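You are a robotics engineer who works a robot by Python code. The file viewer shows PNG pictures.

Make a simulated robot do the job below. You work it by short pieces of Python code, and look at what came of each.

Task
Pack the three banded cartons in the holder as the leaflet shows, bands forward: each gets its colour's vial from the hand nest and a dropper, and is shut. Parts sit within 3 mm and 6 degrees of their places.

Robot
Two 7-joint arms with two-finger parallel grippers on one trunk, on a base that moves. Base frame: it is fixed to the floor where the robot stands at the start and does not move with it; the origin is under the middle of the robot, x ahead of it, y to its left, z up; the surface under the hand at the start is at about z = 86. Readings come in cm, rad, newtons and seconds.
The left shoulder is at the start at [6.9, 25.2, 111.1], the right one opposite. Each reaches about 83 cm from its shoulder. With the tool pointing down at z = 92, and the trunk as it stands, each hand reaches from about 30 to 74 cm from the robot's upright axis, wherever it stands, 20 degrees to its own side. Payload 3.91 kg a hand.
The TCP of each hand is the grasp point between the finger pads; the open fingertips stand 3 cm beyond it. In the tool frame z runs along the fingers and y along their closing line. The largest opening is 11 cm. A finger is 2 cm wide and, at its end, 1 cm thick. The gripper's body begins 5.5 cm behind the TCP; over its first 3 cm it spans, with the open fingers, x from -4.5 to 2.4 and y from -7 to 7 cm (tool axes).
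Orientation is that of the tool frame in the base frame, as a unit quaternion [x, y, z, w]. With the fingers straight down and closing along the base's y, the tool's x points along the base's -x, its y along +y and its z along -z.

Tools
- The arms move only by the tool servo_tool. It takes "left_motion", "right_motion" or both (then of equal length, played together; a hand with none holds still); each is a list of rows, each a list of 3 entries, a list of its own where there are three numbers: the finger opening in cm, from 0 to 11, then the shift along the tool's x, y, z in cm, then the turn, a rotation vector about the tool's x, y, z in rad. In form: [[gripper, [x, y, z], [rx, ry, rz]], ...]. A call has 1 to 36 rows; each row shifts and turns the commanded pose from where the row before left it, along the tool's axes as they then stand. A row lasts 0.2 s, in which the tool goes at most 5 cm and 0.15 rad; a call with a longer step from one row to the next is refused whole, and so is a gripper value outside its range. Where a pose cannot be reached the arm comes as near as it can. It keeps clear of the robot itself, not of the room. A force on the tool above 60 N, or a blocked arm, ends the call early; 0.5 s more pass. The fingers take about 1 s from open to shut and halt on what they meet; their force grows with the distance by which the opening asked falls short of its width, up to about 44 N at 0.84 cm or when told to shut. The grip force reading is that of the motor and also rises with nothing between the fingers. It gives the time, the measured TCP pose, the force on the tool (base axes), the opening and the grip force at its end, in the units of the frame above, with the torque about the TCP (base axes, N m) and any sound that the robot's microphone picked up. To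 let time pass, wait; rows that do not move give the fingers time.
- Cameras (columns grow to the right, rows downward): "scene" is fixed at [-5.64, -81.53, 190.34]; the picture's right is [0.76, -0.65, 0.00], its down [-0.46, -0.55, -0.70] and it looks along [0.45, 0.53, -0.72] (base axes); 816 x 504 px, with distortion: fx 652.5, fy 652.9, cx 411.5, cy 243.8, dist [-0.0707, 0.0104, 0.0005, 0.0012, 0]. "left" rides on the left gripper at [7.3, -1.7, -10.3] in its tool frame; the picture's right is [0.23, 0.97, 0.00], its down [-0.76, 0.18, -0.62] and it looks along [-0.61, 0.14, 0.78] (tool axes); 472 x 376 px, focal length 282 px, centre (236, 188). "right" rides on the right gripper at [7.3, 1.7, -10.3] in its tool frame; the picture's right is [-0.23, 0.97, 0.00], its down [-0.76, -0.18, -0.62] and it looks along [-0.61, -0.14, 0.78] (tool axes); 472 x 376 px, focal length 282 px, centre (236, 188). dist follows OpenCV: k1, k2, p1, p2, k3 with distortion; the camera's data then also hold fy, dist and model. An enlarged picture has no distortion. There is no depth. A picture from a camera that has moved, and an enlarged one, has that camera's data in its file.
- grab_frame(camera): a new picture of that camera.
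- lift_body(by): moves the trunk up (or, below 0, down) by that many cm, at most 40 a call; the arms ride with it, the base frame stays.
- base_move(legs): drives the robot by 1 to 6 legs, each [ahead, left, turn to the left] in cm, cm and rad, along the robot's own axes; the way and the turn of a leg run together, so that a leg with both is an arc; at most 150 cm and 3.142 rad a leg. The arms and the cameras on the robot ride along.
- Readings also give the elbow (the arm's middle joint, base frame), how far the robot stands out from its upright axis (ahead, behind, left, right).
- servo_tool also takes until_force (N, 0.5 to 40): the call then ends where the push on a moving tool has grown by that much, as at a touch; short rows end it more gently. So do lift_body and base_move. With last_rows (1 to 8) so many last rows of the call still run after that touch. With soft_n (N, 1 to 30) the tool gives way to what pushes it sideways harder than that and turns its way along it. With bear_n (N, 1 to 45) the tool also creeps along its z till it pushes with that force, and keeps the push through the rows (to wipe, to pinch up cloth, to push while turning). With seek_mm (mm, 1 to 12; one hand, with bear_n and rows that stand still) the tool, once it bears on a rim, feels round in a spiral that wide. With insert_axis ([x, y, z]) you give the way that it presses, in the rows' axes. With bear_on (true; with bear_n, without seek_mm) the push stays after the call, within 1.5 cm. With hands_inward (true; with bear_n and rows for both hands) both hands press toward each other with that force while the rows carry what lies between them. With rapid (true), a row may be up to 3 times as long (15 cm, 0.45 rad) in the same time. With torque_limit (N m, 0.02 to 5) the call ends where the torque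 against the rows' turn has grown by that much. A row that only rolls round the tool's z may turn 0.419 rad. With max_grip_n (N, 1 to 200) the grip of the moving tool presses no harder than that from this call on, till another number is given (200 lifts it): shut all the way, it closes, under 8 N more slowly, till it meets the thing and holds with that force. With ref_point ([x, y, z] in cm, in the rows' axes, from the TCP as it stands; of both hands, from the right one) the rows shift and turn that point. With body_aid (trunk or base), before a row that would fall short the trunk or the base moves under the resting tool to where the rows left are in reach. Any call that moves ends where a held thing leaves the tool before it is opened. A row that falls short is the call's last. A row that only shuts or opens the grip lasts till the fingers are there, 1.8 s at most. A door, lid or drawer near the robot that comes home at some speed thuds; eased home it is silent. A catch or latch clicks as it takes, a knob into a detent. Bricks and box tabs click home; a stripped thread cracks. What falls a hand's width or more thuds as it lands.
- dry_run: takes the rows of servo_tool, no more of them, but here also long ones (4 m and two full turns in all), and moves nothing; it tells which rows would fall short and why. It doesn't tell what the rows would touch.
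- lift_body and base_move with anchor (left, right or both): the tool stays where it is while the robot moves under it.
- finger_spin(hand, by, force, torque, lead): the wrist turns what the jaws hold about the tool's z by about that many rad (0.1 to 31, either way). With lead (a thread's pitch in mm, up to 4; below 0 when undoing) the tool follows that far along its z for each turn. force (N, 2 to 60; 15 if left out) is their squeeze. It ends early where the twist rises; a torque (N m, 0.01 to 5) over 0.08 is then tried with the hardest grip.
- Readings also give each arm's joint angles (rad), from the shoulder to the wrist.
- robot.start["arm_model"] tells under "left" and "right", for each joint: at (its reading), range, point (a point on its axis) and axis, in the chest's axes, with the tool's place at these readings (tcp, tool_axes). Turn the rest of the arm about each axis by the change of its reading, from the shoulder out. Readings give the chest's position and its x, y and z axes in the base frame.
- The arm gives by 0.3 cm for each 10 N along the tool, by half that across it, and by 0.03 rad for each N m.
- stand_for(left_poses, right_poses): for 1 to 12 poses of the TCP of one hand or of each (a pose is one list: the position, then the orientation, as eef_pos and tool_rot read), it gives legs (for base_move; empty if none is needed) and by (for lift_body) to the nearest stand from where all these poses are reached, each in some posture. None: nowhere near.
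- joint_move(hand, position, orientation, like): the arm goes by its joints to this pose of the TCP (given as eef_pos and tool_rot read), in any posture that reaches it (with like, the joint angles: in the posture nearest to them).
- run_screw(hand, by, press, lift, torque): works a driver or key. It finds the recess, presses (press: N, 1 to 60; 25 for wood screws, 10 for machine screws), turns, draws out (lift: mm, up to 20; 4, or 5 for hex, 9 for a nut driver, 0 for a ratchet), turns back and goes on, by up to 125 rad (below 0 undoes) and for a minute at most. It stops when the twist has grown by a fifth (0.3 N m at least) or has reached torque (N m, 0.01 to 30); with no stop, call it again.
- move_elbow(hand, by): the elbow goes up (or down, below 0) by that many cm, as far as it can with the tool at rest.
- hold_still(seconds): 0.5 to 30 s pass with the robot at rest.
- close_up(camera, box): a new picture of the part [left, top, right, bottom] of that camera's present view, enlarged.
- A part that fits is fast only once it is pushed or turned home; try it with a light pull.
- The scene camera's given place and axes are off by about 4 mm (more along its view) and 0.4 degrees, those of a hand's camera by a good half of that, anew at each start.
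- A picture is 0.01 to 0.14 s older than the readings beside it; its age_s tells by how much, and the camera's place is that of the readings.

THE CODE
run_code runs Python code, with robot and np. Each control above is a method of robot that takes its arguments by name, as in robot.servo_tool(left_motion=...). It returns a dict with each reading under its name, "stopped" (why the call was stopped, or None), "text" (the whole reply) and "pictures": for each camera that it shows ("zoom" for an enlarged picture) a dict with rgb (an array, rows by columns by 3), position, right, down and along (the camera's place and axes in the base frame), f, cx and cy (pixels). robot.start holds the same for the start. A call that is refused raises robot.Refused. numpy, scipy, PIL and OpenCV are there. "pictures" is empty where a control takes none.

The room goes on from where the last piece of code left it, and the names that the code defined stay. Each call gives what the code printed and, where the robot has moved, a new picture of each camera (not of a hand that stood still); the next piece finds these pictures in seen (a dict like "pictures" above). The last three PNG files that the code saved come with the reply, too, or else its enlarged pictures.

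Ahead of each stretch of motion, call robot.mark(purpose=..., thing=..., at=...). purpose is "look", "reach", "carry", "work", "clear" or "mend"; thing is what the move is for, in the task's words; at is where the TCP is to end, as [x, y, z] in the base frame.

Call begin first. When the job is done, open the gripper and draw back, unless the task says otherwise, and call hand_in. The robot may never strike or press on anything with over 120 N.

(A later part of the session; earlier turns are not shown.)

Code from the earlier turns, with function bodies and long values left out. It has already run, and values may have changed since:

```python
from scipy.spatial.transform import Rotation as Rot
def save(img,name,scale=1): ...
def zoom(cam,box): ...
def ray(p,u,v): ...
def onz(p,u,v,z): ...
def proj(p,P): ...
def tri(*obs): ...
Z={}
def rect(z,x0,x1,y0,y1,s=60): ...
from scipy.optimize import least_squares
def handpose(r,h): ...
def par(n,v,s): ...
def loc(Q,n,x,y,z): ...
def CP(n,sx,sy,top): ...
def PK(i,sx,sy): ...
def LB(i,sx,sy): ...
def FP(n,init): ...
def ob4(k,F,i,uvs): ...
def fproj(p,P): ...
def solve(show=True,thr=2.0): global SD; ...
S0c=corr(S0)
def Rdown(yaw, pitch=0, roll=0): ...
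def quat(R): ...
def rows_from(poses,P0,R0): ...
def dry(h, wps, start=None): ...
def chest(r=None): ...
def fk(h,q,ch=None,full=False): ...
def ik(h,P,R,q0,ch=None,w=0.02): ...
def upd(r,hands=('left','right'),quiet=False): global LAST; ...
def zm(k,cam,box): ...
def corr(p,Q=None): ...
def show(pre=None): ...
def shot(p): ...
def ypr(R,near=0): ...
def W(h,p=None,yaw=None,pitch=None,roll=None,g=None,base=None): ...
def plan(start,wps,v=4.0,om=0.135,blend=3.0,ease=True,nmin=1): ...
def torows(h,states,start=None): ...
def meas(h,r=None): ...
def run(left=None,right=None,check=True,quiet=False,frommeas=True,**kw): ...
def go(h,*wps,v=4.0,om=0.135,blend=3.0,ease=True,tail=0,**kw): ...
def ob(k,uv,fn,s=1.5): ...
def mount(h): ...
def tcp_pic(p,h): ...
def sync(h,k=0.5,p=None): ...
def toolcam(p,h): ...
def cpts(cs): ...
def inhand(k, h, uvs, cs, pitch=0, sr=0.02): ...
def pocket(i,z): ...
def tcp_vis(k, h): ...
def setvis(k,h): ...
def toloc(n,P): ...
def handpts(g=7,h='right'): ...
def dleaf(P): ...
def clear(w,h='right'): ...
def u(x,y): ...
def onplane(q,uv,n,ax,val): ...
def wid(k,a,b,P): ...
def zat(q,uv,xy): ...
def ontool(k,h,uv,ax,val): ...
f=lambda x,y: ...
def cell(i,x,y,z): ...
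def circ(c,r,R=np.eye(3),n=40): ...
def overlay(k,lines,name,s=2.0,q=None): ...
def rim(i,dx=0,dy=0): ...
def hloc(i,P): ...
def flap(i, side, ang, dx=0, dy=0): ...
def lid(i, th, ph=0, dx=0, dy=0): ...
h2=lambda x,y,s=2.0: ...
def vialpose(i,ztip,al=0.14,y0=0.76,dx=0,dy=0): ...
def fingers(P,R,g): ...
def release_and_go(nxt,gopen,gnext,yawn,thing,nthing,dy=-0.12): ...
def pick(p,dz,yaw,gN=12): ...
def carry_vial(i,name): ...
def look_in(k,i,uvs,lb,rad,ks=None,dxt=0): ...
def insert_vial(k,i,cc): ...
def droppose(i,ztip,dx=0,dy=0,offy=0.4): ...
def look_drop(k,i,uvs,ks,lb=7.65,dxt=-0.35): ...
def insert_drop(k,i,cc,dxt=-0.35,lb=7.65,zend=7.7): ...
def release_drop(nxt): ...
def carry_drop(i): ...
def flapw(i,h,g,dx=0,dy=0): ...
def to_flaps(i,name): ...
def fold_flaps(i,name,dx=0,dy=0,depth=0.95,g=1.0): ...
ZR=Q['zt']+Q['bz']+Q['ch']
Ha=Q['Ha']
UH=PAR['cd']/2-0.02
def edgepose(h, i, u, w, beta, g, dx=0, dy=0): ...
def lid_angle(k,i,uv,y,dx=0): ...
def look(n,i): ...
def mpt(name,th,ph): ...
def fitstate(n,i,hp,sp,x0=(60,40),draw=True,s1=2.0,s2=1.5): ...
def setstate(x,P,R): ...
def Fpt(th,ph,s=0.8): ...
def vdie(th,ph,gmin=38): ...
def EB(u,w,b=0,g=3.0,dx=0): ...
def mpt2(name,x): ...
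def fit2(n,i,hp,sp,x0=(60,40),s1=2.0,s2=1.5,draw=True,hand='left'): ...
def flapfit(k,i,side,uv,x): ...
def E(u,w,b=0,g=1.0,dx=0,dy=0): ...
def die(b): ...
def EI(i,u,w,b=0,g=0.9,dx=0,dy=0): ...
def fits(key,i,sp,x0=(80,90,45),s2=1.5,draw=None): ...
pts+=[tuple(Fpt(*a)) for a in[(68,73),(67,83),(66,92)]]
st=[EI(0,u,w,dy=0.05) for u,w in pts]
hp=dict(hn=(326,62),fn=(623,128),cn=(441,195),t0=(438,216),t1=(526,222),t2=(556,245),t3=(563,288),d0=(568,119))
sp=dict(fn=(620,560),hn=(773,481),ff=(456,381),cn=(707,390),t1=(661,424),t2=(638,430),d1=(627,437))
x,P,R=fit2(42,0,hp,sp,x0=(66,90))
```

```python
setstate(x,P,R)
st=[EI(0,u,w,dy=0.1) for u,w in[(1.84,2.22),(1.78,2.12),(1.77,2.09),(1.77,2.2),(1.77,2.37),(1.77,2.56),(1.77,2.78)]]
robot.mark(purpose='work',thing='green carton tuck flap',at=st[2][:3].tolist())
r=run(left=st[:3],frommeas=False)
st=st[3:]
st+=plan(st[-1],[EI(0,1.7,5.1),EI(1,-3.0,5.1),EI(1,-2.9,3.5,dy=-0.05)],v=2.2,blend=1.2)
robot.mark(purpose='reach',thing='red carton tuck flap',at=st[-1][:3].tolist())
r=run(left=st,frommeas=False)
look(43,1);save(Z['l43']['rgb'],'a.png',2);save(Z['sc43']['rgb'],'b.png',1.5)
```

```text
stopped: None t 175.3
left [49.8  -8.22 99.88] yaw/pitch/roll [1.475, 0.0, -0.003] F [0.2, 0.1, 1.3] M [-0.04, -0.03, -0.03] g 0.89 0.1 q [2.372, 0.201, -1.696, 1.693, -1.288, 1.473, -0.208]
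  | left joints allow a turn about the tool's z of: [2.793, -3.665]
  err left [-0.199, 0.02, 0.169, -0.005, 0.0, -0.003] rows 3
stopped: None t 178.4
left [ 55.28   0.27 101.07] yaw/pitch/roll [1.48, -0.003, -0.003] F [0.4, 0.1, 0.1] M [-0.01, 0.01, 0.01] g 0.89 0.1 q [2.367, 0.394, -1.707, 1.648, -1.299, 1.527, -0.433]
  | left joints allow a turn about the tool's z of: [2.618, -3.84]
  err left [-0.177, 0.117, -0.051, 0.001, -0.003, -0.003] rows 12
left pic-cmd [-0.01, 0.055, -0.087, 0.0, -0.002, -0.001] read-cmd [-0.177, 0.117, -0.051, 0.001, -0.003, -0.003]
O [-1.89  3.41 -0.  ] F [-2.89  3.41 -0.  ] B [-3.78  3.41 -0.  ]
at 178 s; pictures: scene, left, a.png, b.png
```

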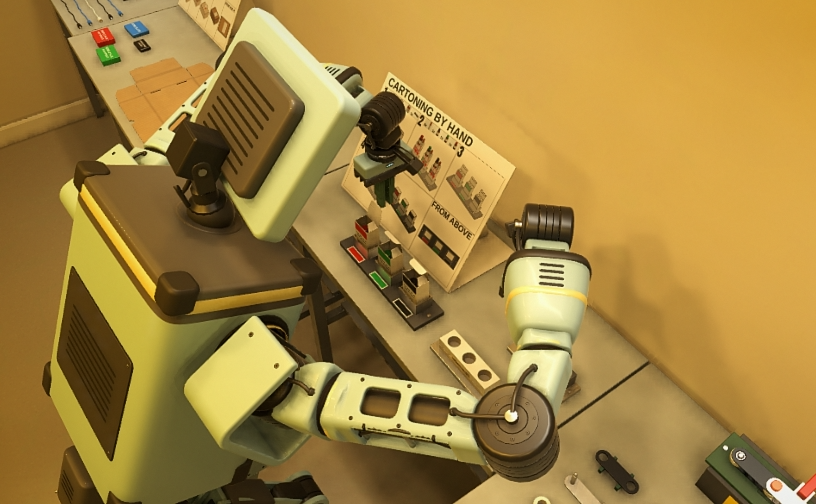

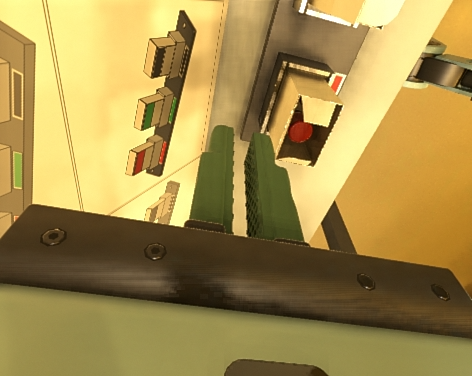

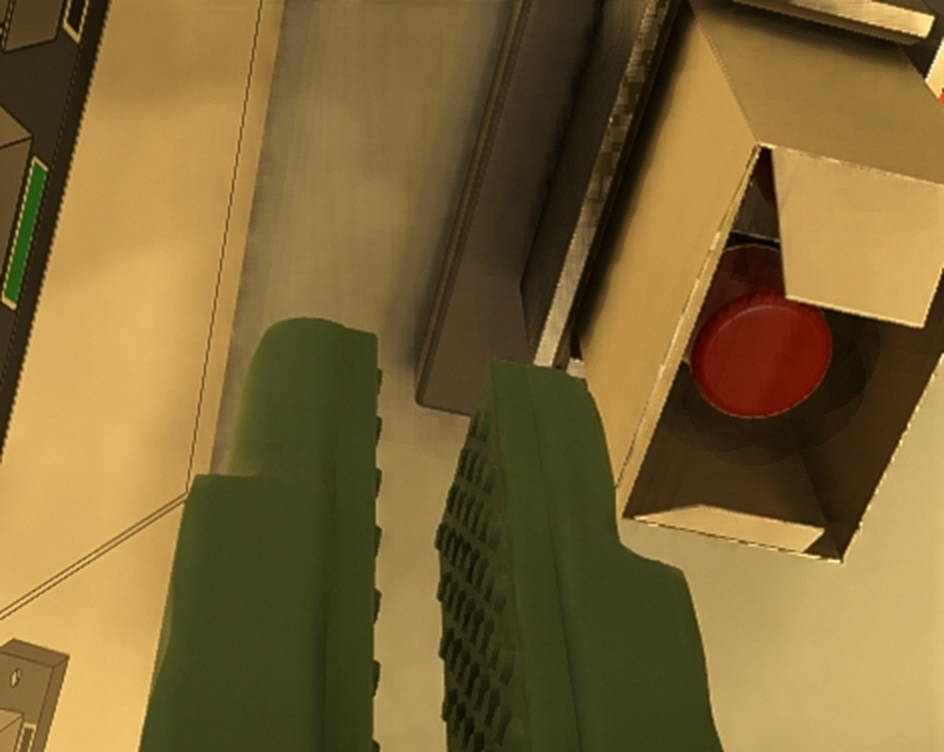

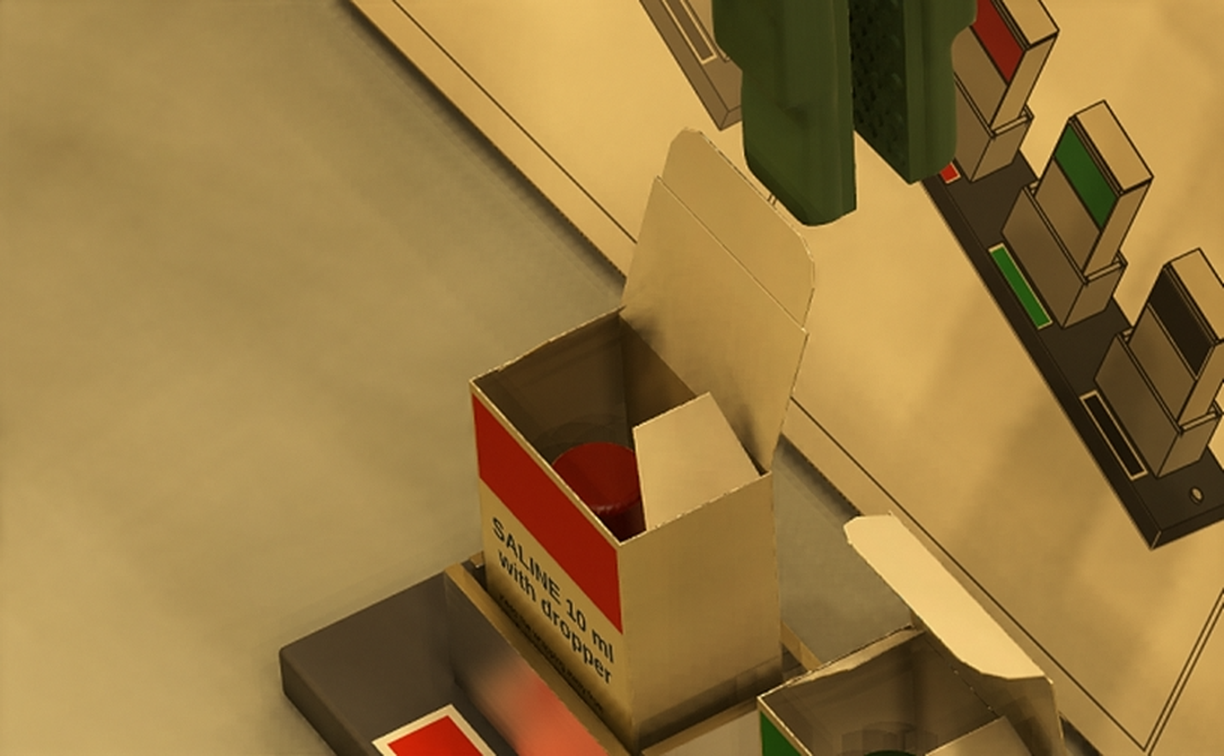

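```python
sync('left',1.0);CI=1
pts=[(-2.5,3.45),(-1.8,3.5),(-1.1,3.55),(-0.5,3.58),(-0.05,3.58),(0.35,3.48),(0.7,3.38),(1.0,3.25),(1.25,3.1),(1.45,2.96),(1.62,2.84)]
pts+=[tuple(Fpt(*a)) for a in[(72.5,75),(71.5,85),(71,95),(70.5,102)]]
print(np.round(pts,2))
st=[EI(1,u,w,dy=-0.1) for u,w in pts]
robot.mark(purpose='work',thing='red carton tuck flap',at=st[-1][:3].tolist())
r=run(left=st,frommeas=False)
look(44,1);save(Z['l44']['rgb'],'a.png',2);save(Z['sc44']['rgb'],'b.png',1.5)
```

```text
left pic-cmd [-0.01, 0.055, -0.087, 0.0, -0.002, -0.001] read-cmd [-0.177, 0.117, -0.051, 0.001, -0.003, -0.003]
[[-2.5   3.45]
 [-1.8   3.5 ]
 [-1.1   3.55]
 [-0.5   3.58]
 [-0.05  3.58]
 [ 0.35  3.48]
 [ 0.7   3.38]
 [ 1.    3.25]
 [ 1.25  3.1 ]
 [ 1.45  2.96]
 [ 1.62  2.84]
 [ 1.66  2.7 ]
 [ 1.69  2.53]
 [ 1.67  2.39]
 [ 1.64  2.29]]
stopped: None t 181.7
left [50.92  0.44 99.93] yaw/pitch/roll [1.48, -0.003, -0.003] F [0.7, -0.1, 0.8] M [0.0, -0.01, 0.05] g 0.89 0.2 q [2.367, 0.449, -1.702, 1.841, -1.314, 1.497, -0.297]
  | left joints allow a turn about the tool's z of: [2.618, -3.665]
  err left [-0.011, -0.077, 0.021, 0.001, -0.003, -0.003] rows 15
left pic-cmd [-0.014, -0.015, 0.001, 0.001, -0.002, -0.001] read-cmd [-0.011, -0.077, 0.021, 0.001, -0.003, -0.003]
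O [ 2.64  2.29 -0.13] F [ 1.64  2.29 -0.12] B [ 0.75  2.29 -0.12]
at 182 s; pictures: scene, left, a.png, b.png
```

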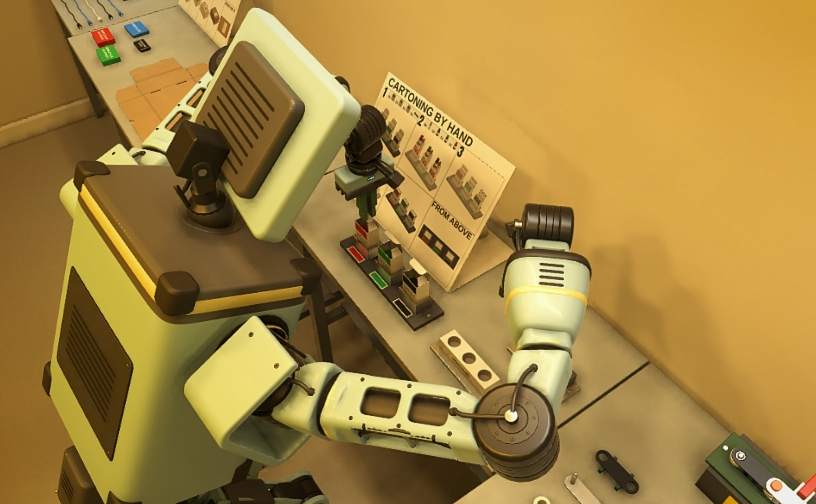

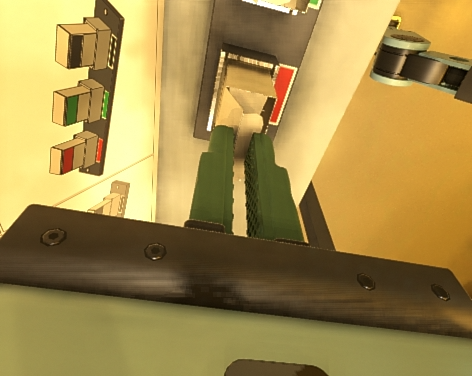

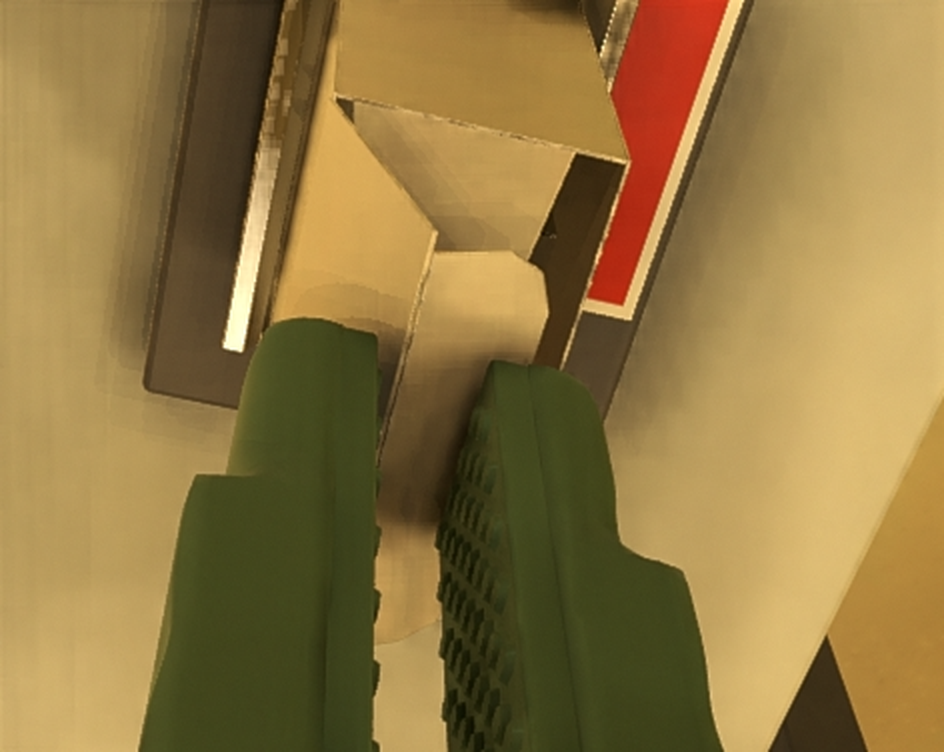

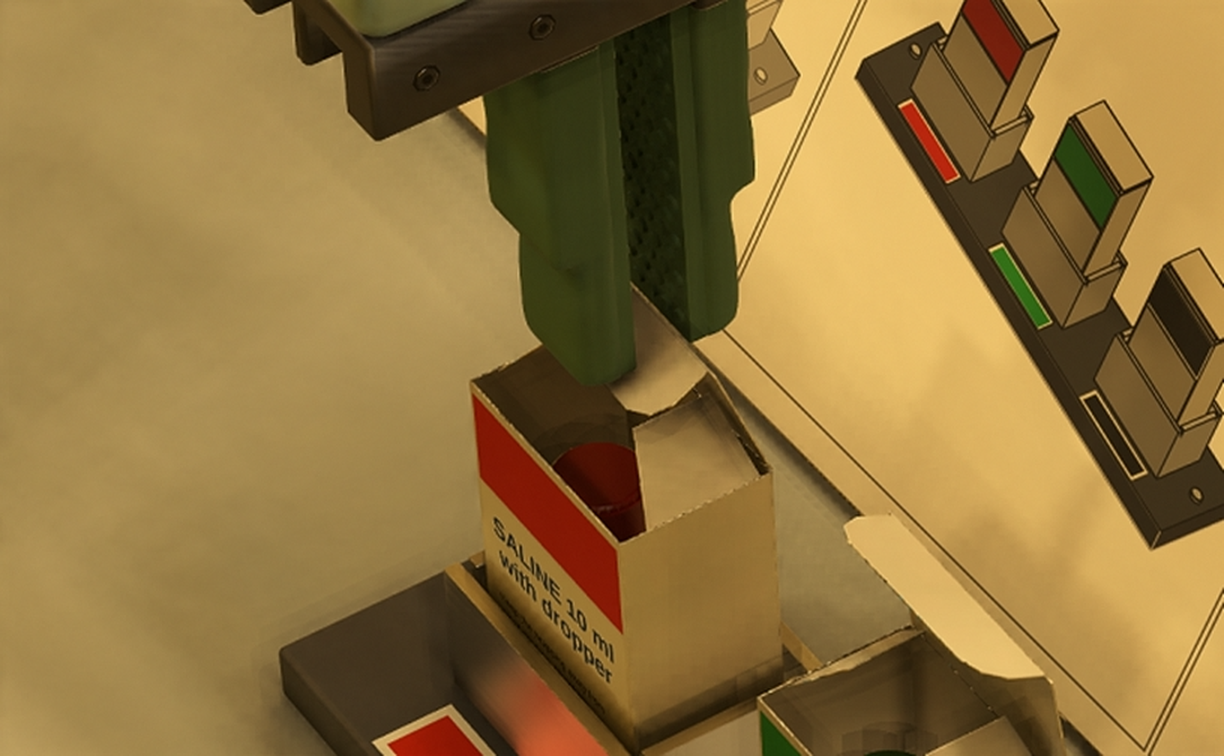

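```python
sync('left',1.0)
st=[EI(1,1.64,w,dy=-0.1) for w in(2.3,2.45,2.62,2.82,3.1)]
def FW(i,uc,h,g=1.3,yaw=Ha,dy=0): return np.r_[cell(i,UH-uc,dy,ZR+3+h),yaw,0,0,g]
st+=plan(st[-1],[FW(1,1.6,3.9,0.9,Ha+1.35),FW(1,3.6,3.8,1.3,Ha+0.7),FW(1,3.5,2.1,1.3,Ha,dy=-0.07)],v=1.5,om=0.14,blend=0.6,ease=False)
st+=[FW(1,u,h,dy=-0.07) for u,h in[(3.0,2.0),(2.5,1.95),(2.05,1.9),(1.7,1.85),(1.5,1.8)]]
print(len(st))
robot.mark(purpose='reach',thing='red carton side flaps',at=st[-1][:3].tolist())
r=run(left=st,frommeas=False)
look(45,1);save(Z['l45']['rgb'],'a.png',2);save(Z['sc45']['rgb'],'b.png',1.5)
```

```text
left pic-cmd [-0.014, -0.015, 0.001, 0.001, -0.002, -0.001] read-cmd [-0.011, -0.077, 0.021, 0.001, -0.003, -0.003]
22
stopped: None t 186.9
left [50.6   0.45 99.46] yaw/pitch/roll [-0.09, -0.004, -0.0] F [0.1, -0.2, 0.5] M [0.03, -0.03, 0.02] g 1.3 0.1 q [2.258, 0.457, -1.581, 1.85, -1.388, 1.595, -1.84]
  | left joints allow a turn about the tool's z of: [1.047, -5.236]
  err left [-0.025, -0.125, 0.039, 0.001, -0.004, -0.0] rows 22
left pic-cmd [0.088, -0.045, -0.036, 0.001, -0.002, 0.002] read-cmd [-0.025, -0.125, 0.039, 0.001, -0.004, -0.0]
O [1.42 1.77 1.55] F [1.42 1.76 0.55] B [ 1.41  1.76 -0.75]
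at 187 s; pictures: scene, left, a.png, b.png
```

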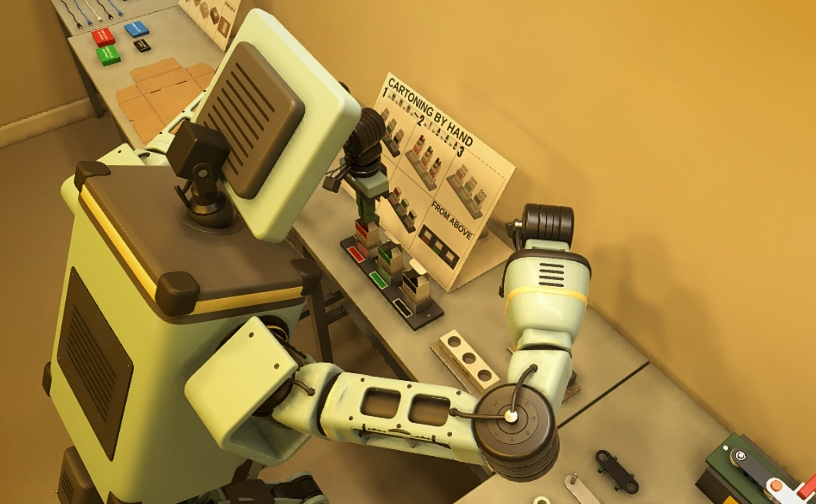

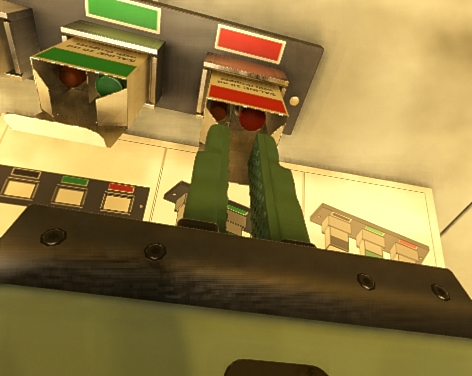

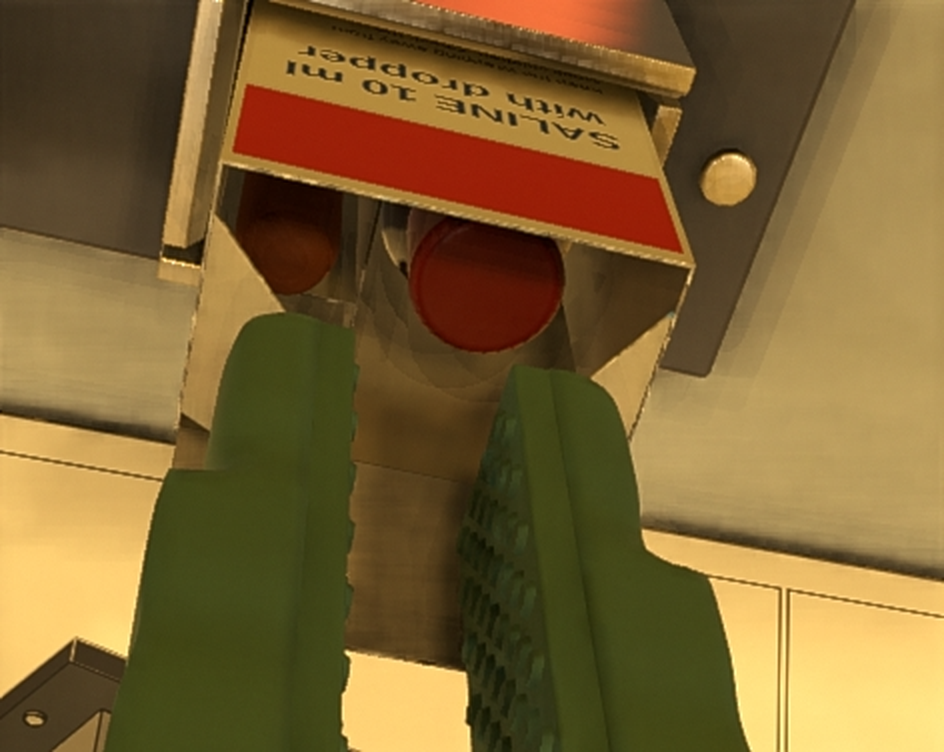

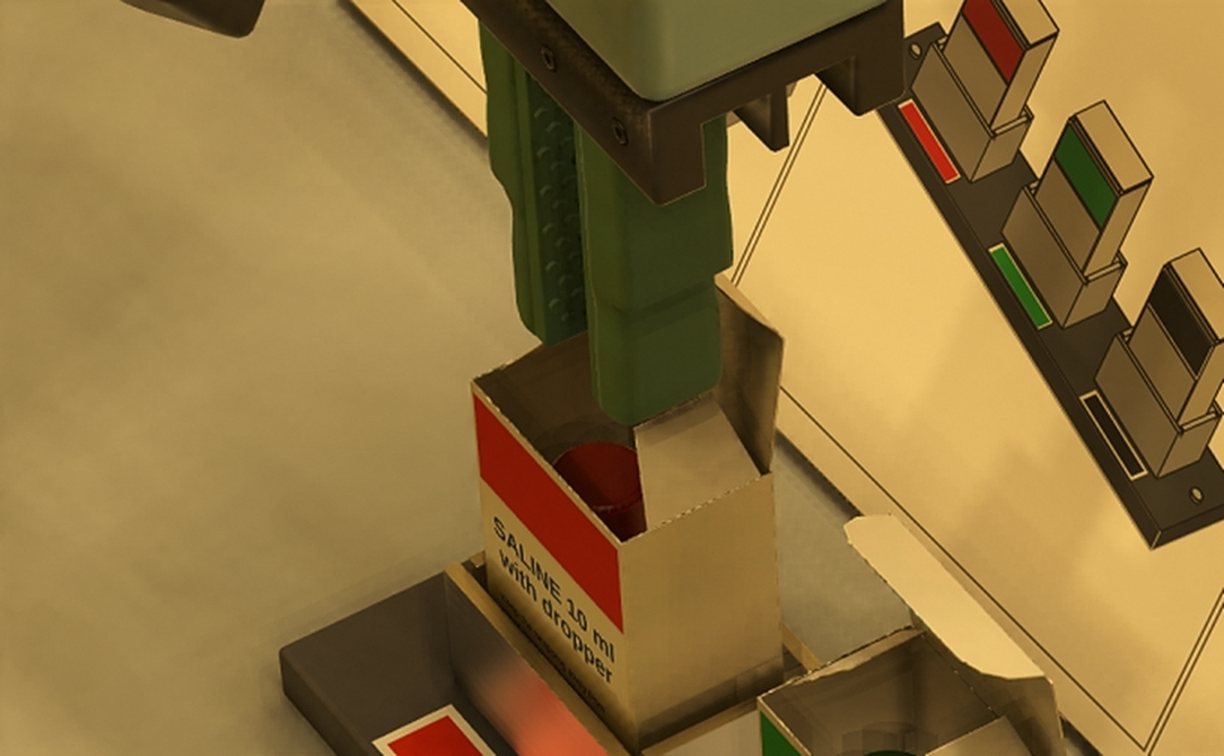

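```python
c=proj(S0c,[cell(0,0,0,ZR+1)])[0];zm('sg45','scene',[c[0]-30,c[1]-30,c[0]+30,c[1]+30])
zm('lw45','left',[150,90,330,234])
save(Z['sg45']['rgb'],'a.png',1.5);save(Z['lw45']['rgb'],'b.png',2)
xr=fits('sc45',1,dict(fn=(622,541),hn=(772,470),ff=(472,382),cn=(783,340),d1=(634,429),d2=(709,393)),x0=(100,60,40),draw='c.png')
```

```text
theta 98.0 phi 60.0 flap 38.8 tilt -0.4 carton [-0.02  0.04  0.01] res 2.7
at 187 s; pictures: a.png, b.png, c.png
```

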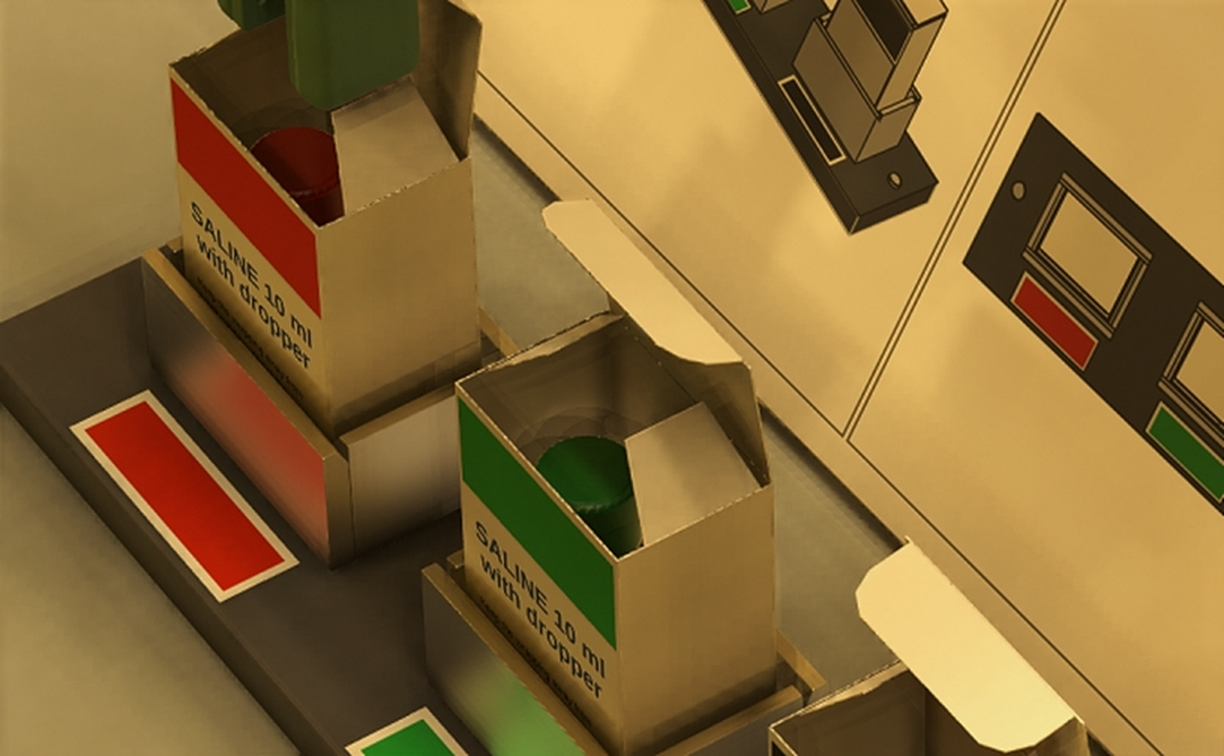

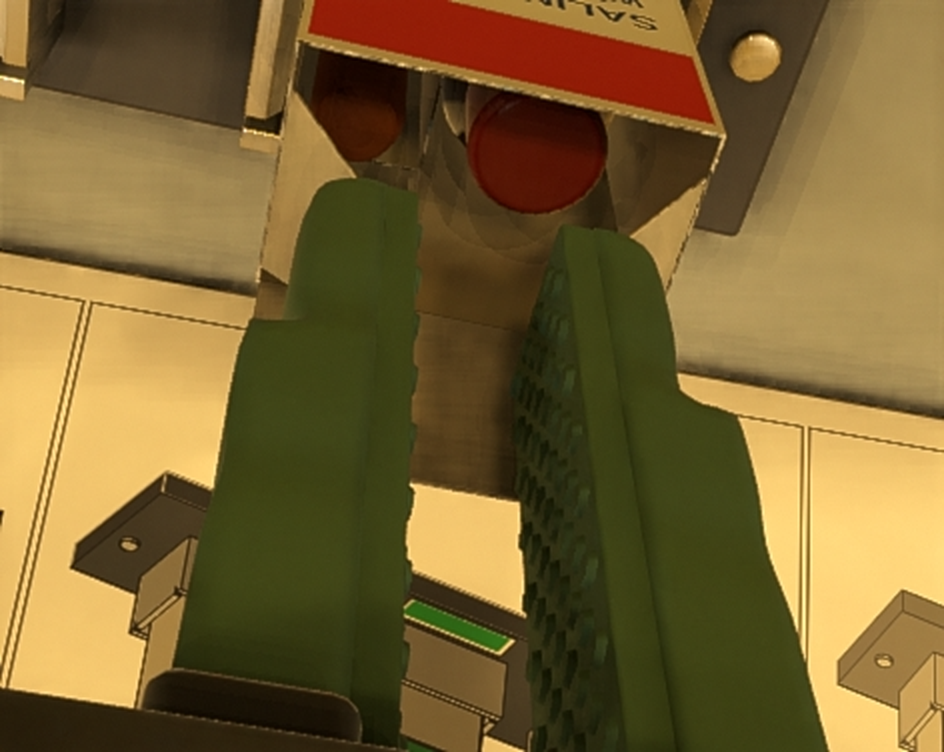

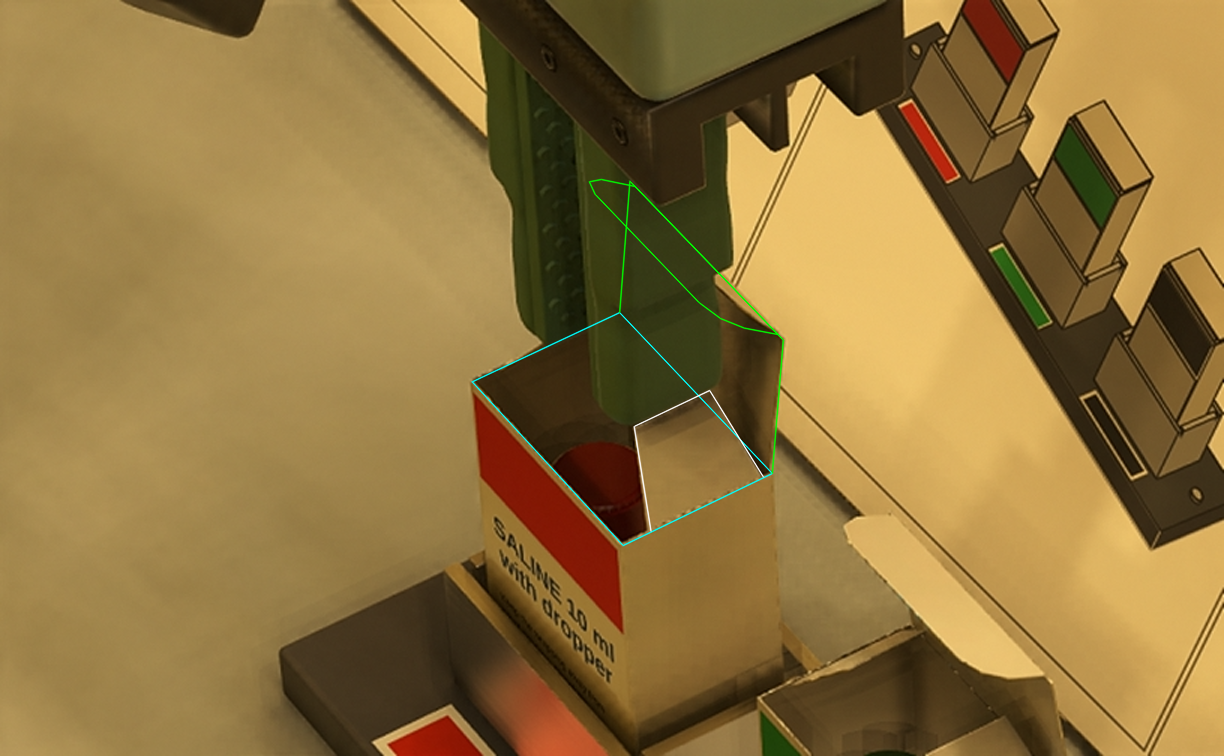

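```python
xg=fits('sg45',0,dict(fn=(620,560),hn=(773,481),ff=(456,381),cn=(750,365),cf=(587,197),t1=(695,363),t2=(668,352),u1=(556,201),u2=(543,212),d1=(626,438),d2=(704,404)),x0=(85,70,45),draw='a.png')
c=proj(S0c,[cell(-1,0,0,ZR+1)])[0];zm('sb45','scene',[c[0]-30,c[1]-30,c[0]+30,c[1]+30]);save(Z['sb45']['rgb'],'b.png',1.5)
```

```text
theta 83.3 phi 54.6 flap 43.2 tilt -1.4 carton [-0.05  0.02  0.04] res 5.1
at 187 s; pictures: a.png, b.png
```

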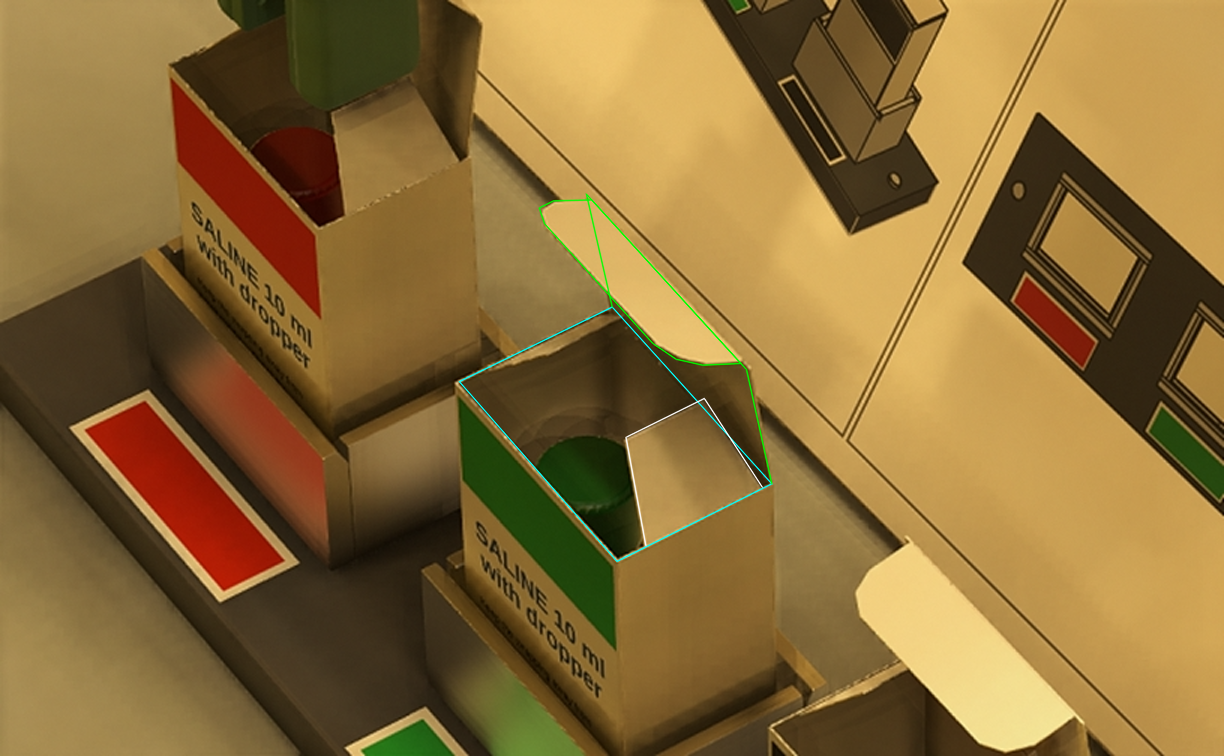

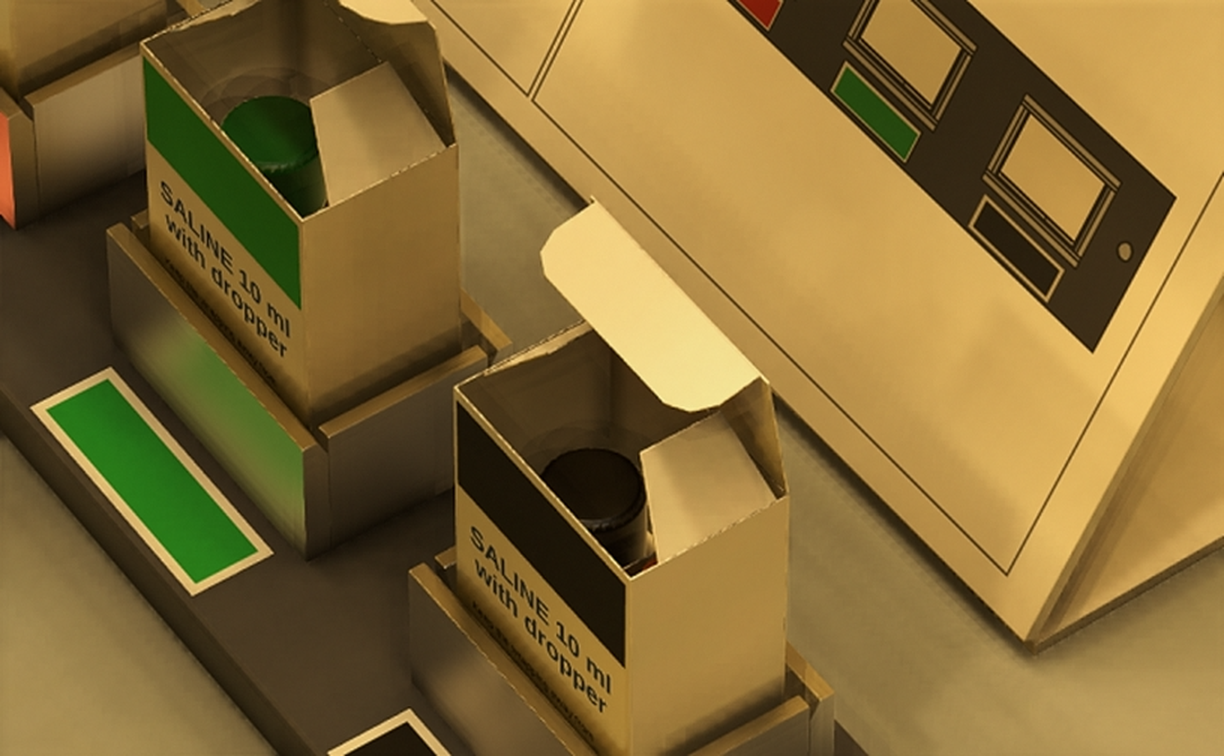

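```python
sync('left',1.0)
st=[FW(1,1.45,h,dy=-0.05) for h in(1.45,1.1,0.78,0.5,0.28,0.13,0.05)]
st+=[st[-1]]*10
robot.mark(purpose='work',thing='red carton side flaps',at=st[-1][:3].tolist())
r=run(left=st,frommeas=False);print(r['text'][:900])
look(46,1);save(Z['l46']['rgb'],'a.png',2);save(Z['sc46']['rgb'],'b.png',1.5)
```

```text
left pic-cmd [0.088, -0.045, -0.036, 0.001, -0.002, 0.002] read-cmd [-0.025, -0.125, 0.039, 0.001, -0.004, -0.0]
stopped: None t 190.4
left [50.74  0.66 97.69] yaw/pitch/roll [-0.09, -0.002, -0.0] F [0.2, -0.7, -0.5] M [-0.02, 0.03, 0.01] g 1.3 0.0 q [2.246, 0.463, -1.616, 1.862, -1.41, 1.559, -1.838]
  | left joints allow a turn about the tool's z of: [1.047, -5.236]
  err left [0.063, 0.07, 0.019, 0.001, -0.002, -0.0] rows 17
time_s: 190.4
left_eef_pos: [50.74, 0.66, 97.69]
left_tool_rot: [0.045, 0.999, 0.0, -0.001]
left_ft_force: [0.2, -0.7, -0.5]
left_mean force: [0.0, 0.11, 0.21]
left_moment: [-0.02, 0.03, 0.01]
left_gripper_width: 1.3
left_grasp_force: 0.0
left_joint angles: [2.246, 0.463, -1.616, 1.862, -1.41, 1.559, -1.838]
left_elbow: [42.41, 30.2, 116.73]
right_eef_pos: [52.99, -42.04, 104.74]
right_tool_rot: [0.739, 0.674, 0.0, -0.001]
right_ft_force: [0.7, 0.3, 0.8]
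right_mean force: [-0.11, 0.19, 0.07]
right_moment: [-0.01, -0.01, 0.01]
right_gripper_width: 1.97
right_grasp_force: 0.0
right_joint angles: [2.48, 1.08, -1.719, 1.815, -1.332, 1.731, -0.738]
right_elbow: [28.91, -60.04, 118.38]
left joints allow a turn about the tool's z of: [1.047, -5.236]
trunk travel left (down, up): [-37.7, 13.7]
robot x, y, heading: [5.03, -6.7, 0.0]
stands out: [53.9, 29.9, 43.3, 60.2]
chest position: [9.99, -7.0
left pic-cmd [0.124, 0.18, -0.017, -0.001, -0.001, 0.001] read-cmd [0.063, 0.07, 0.019, 0.001, -0.002, -0.0]
O [1.34 0.03 1.79] F [1.34 0.03 0.79] B [ 1.35  0.03 -0.51]
at 190 s; pictures: scene, left, a.png, b.png
```

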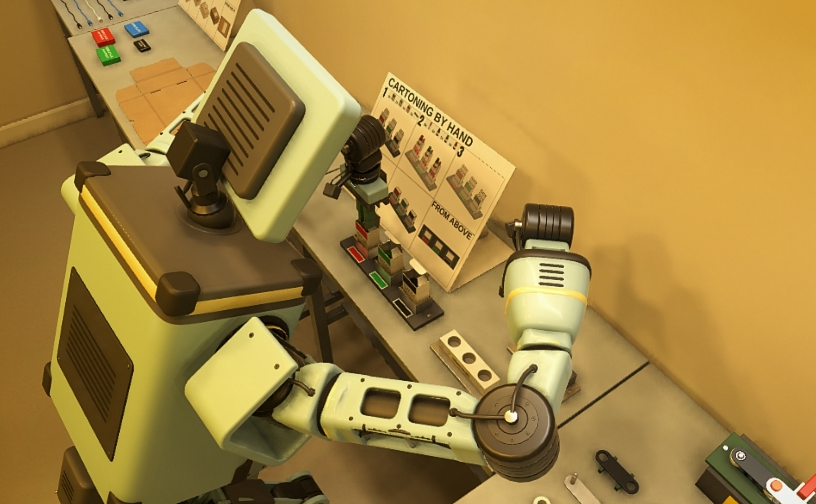

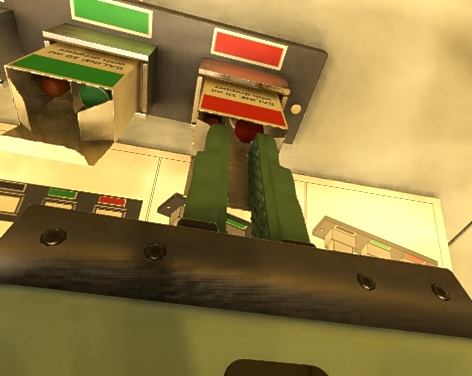

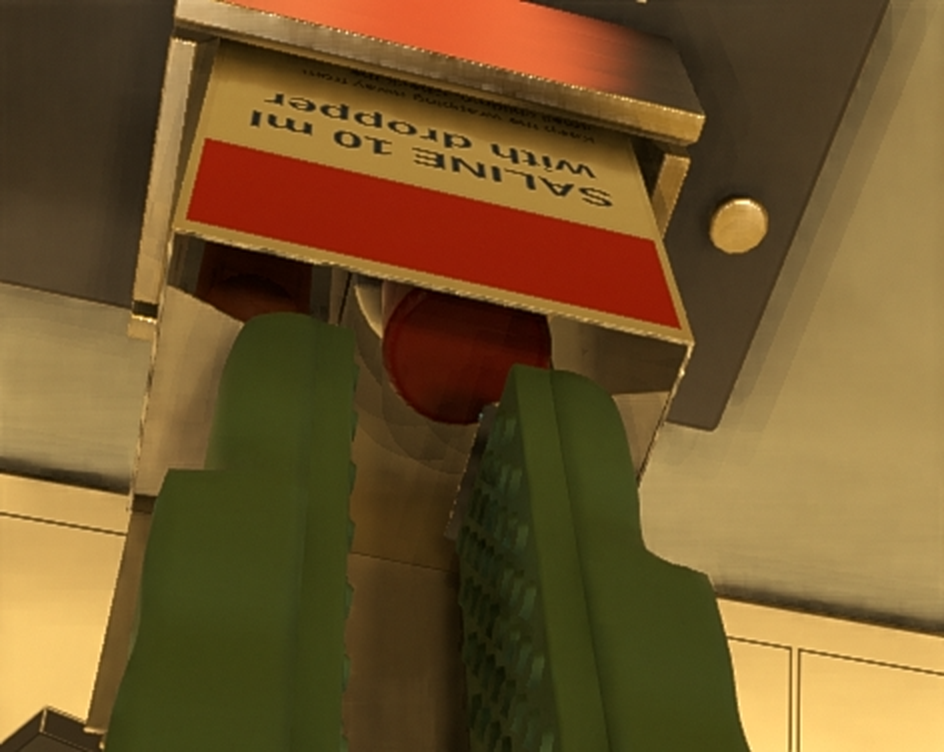

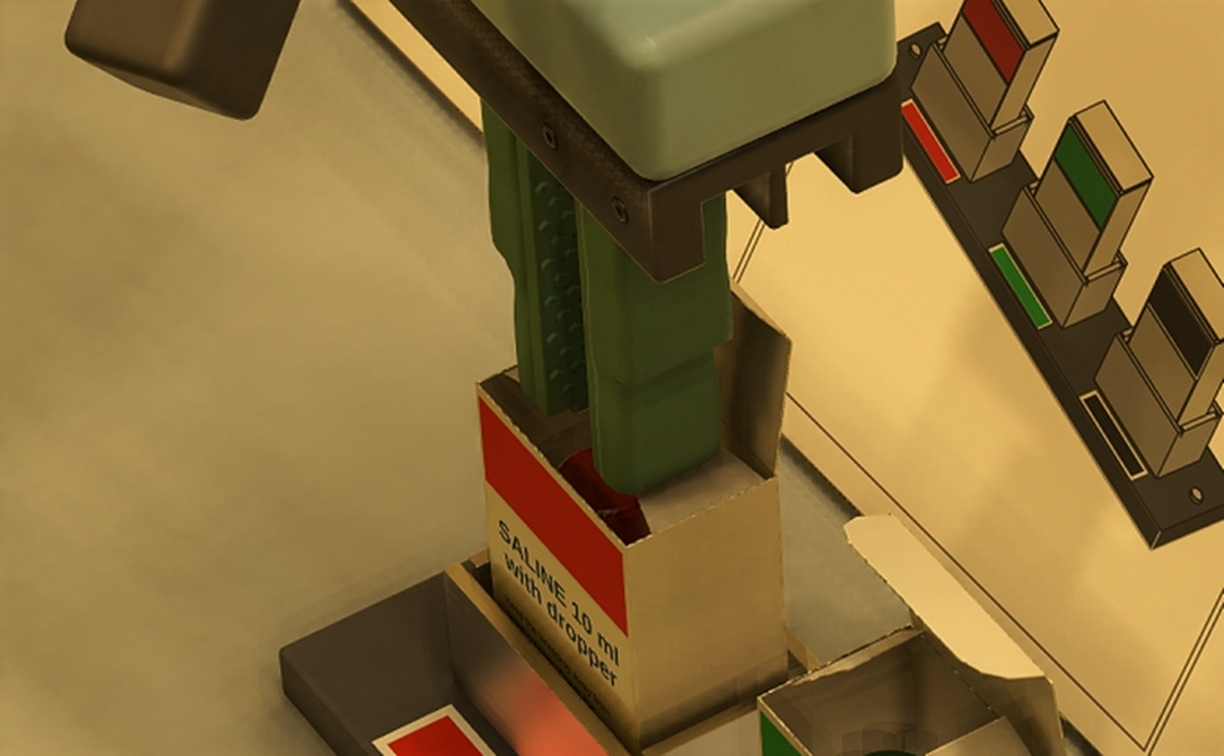

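```python
r=robot.hold_still(seconds=6);print([l for l in r['text'].split('\n') if 'force' in l or 'sound' in l.lower()])
st=[FW(1,1.45,h,dy=-0.05) for h in np.r_[np.arange(0.12,1.0,0.11),1.05,1.2,1.4,1.6]]
robot.mark(purpose='clear',thing='red carton side flaps',at=st[-1][:3].tolist())
r=run(left=st,frommeas=False)
look(47,1);save(Z['l47']['rgb'],'a.png',2);save(Z['sc47']['rgb'],'b.png',1.5)
```

```text
['left_ft_force: [0.3, -0.3, -0.1]', 'left_mean force: [0.08, 0.06, -0.02]', 'left_grasp_force: 0.0', 'right_ft_force: [0.1, -0.5, -0.2]', 'right_mean force: [0.06, 0.07, 0.03]', 'right_grasp_force: 0.1']
stopped: None t 199.1
left [50.64  0.57 99.32] yaw/pitch/roll [-0.09, -0.002, -0.0] F [0.1, 0.7, 0.0] M [0.01, -0.03, 0.0] g 1.3 0.1 q [2.267, 0.459, -1.597, 1.852, -1.384, 1.581, -1.841]
  | left joints allow a turn about the tool's z of: [1.047, -5.236]
  err left [-0.037, -0.02, 0.099, 0.001, -0.002, -0.0] rows 12
left pic-cmd [-0.007, 0.043, -0.078, 0.001, 0.0, 0.001] read-cmd [-0.037, -0.02, 0.099, 0.001, -0.002, -0.0]
O [1.46 1.52 1.65] F [1.46 1.52 0.65] B [ 1.46  1.52 -0.65]
at 199 s; pictures: scene, left, a.png, b.png
```

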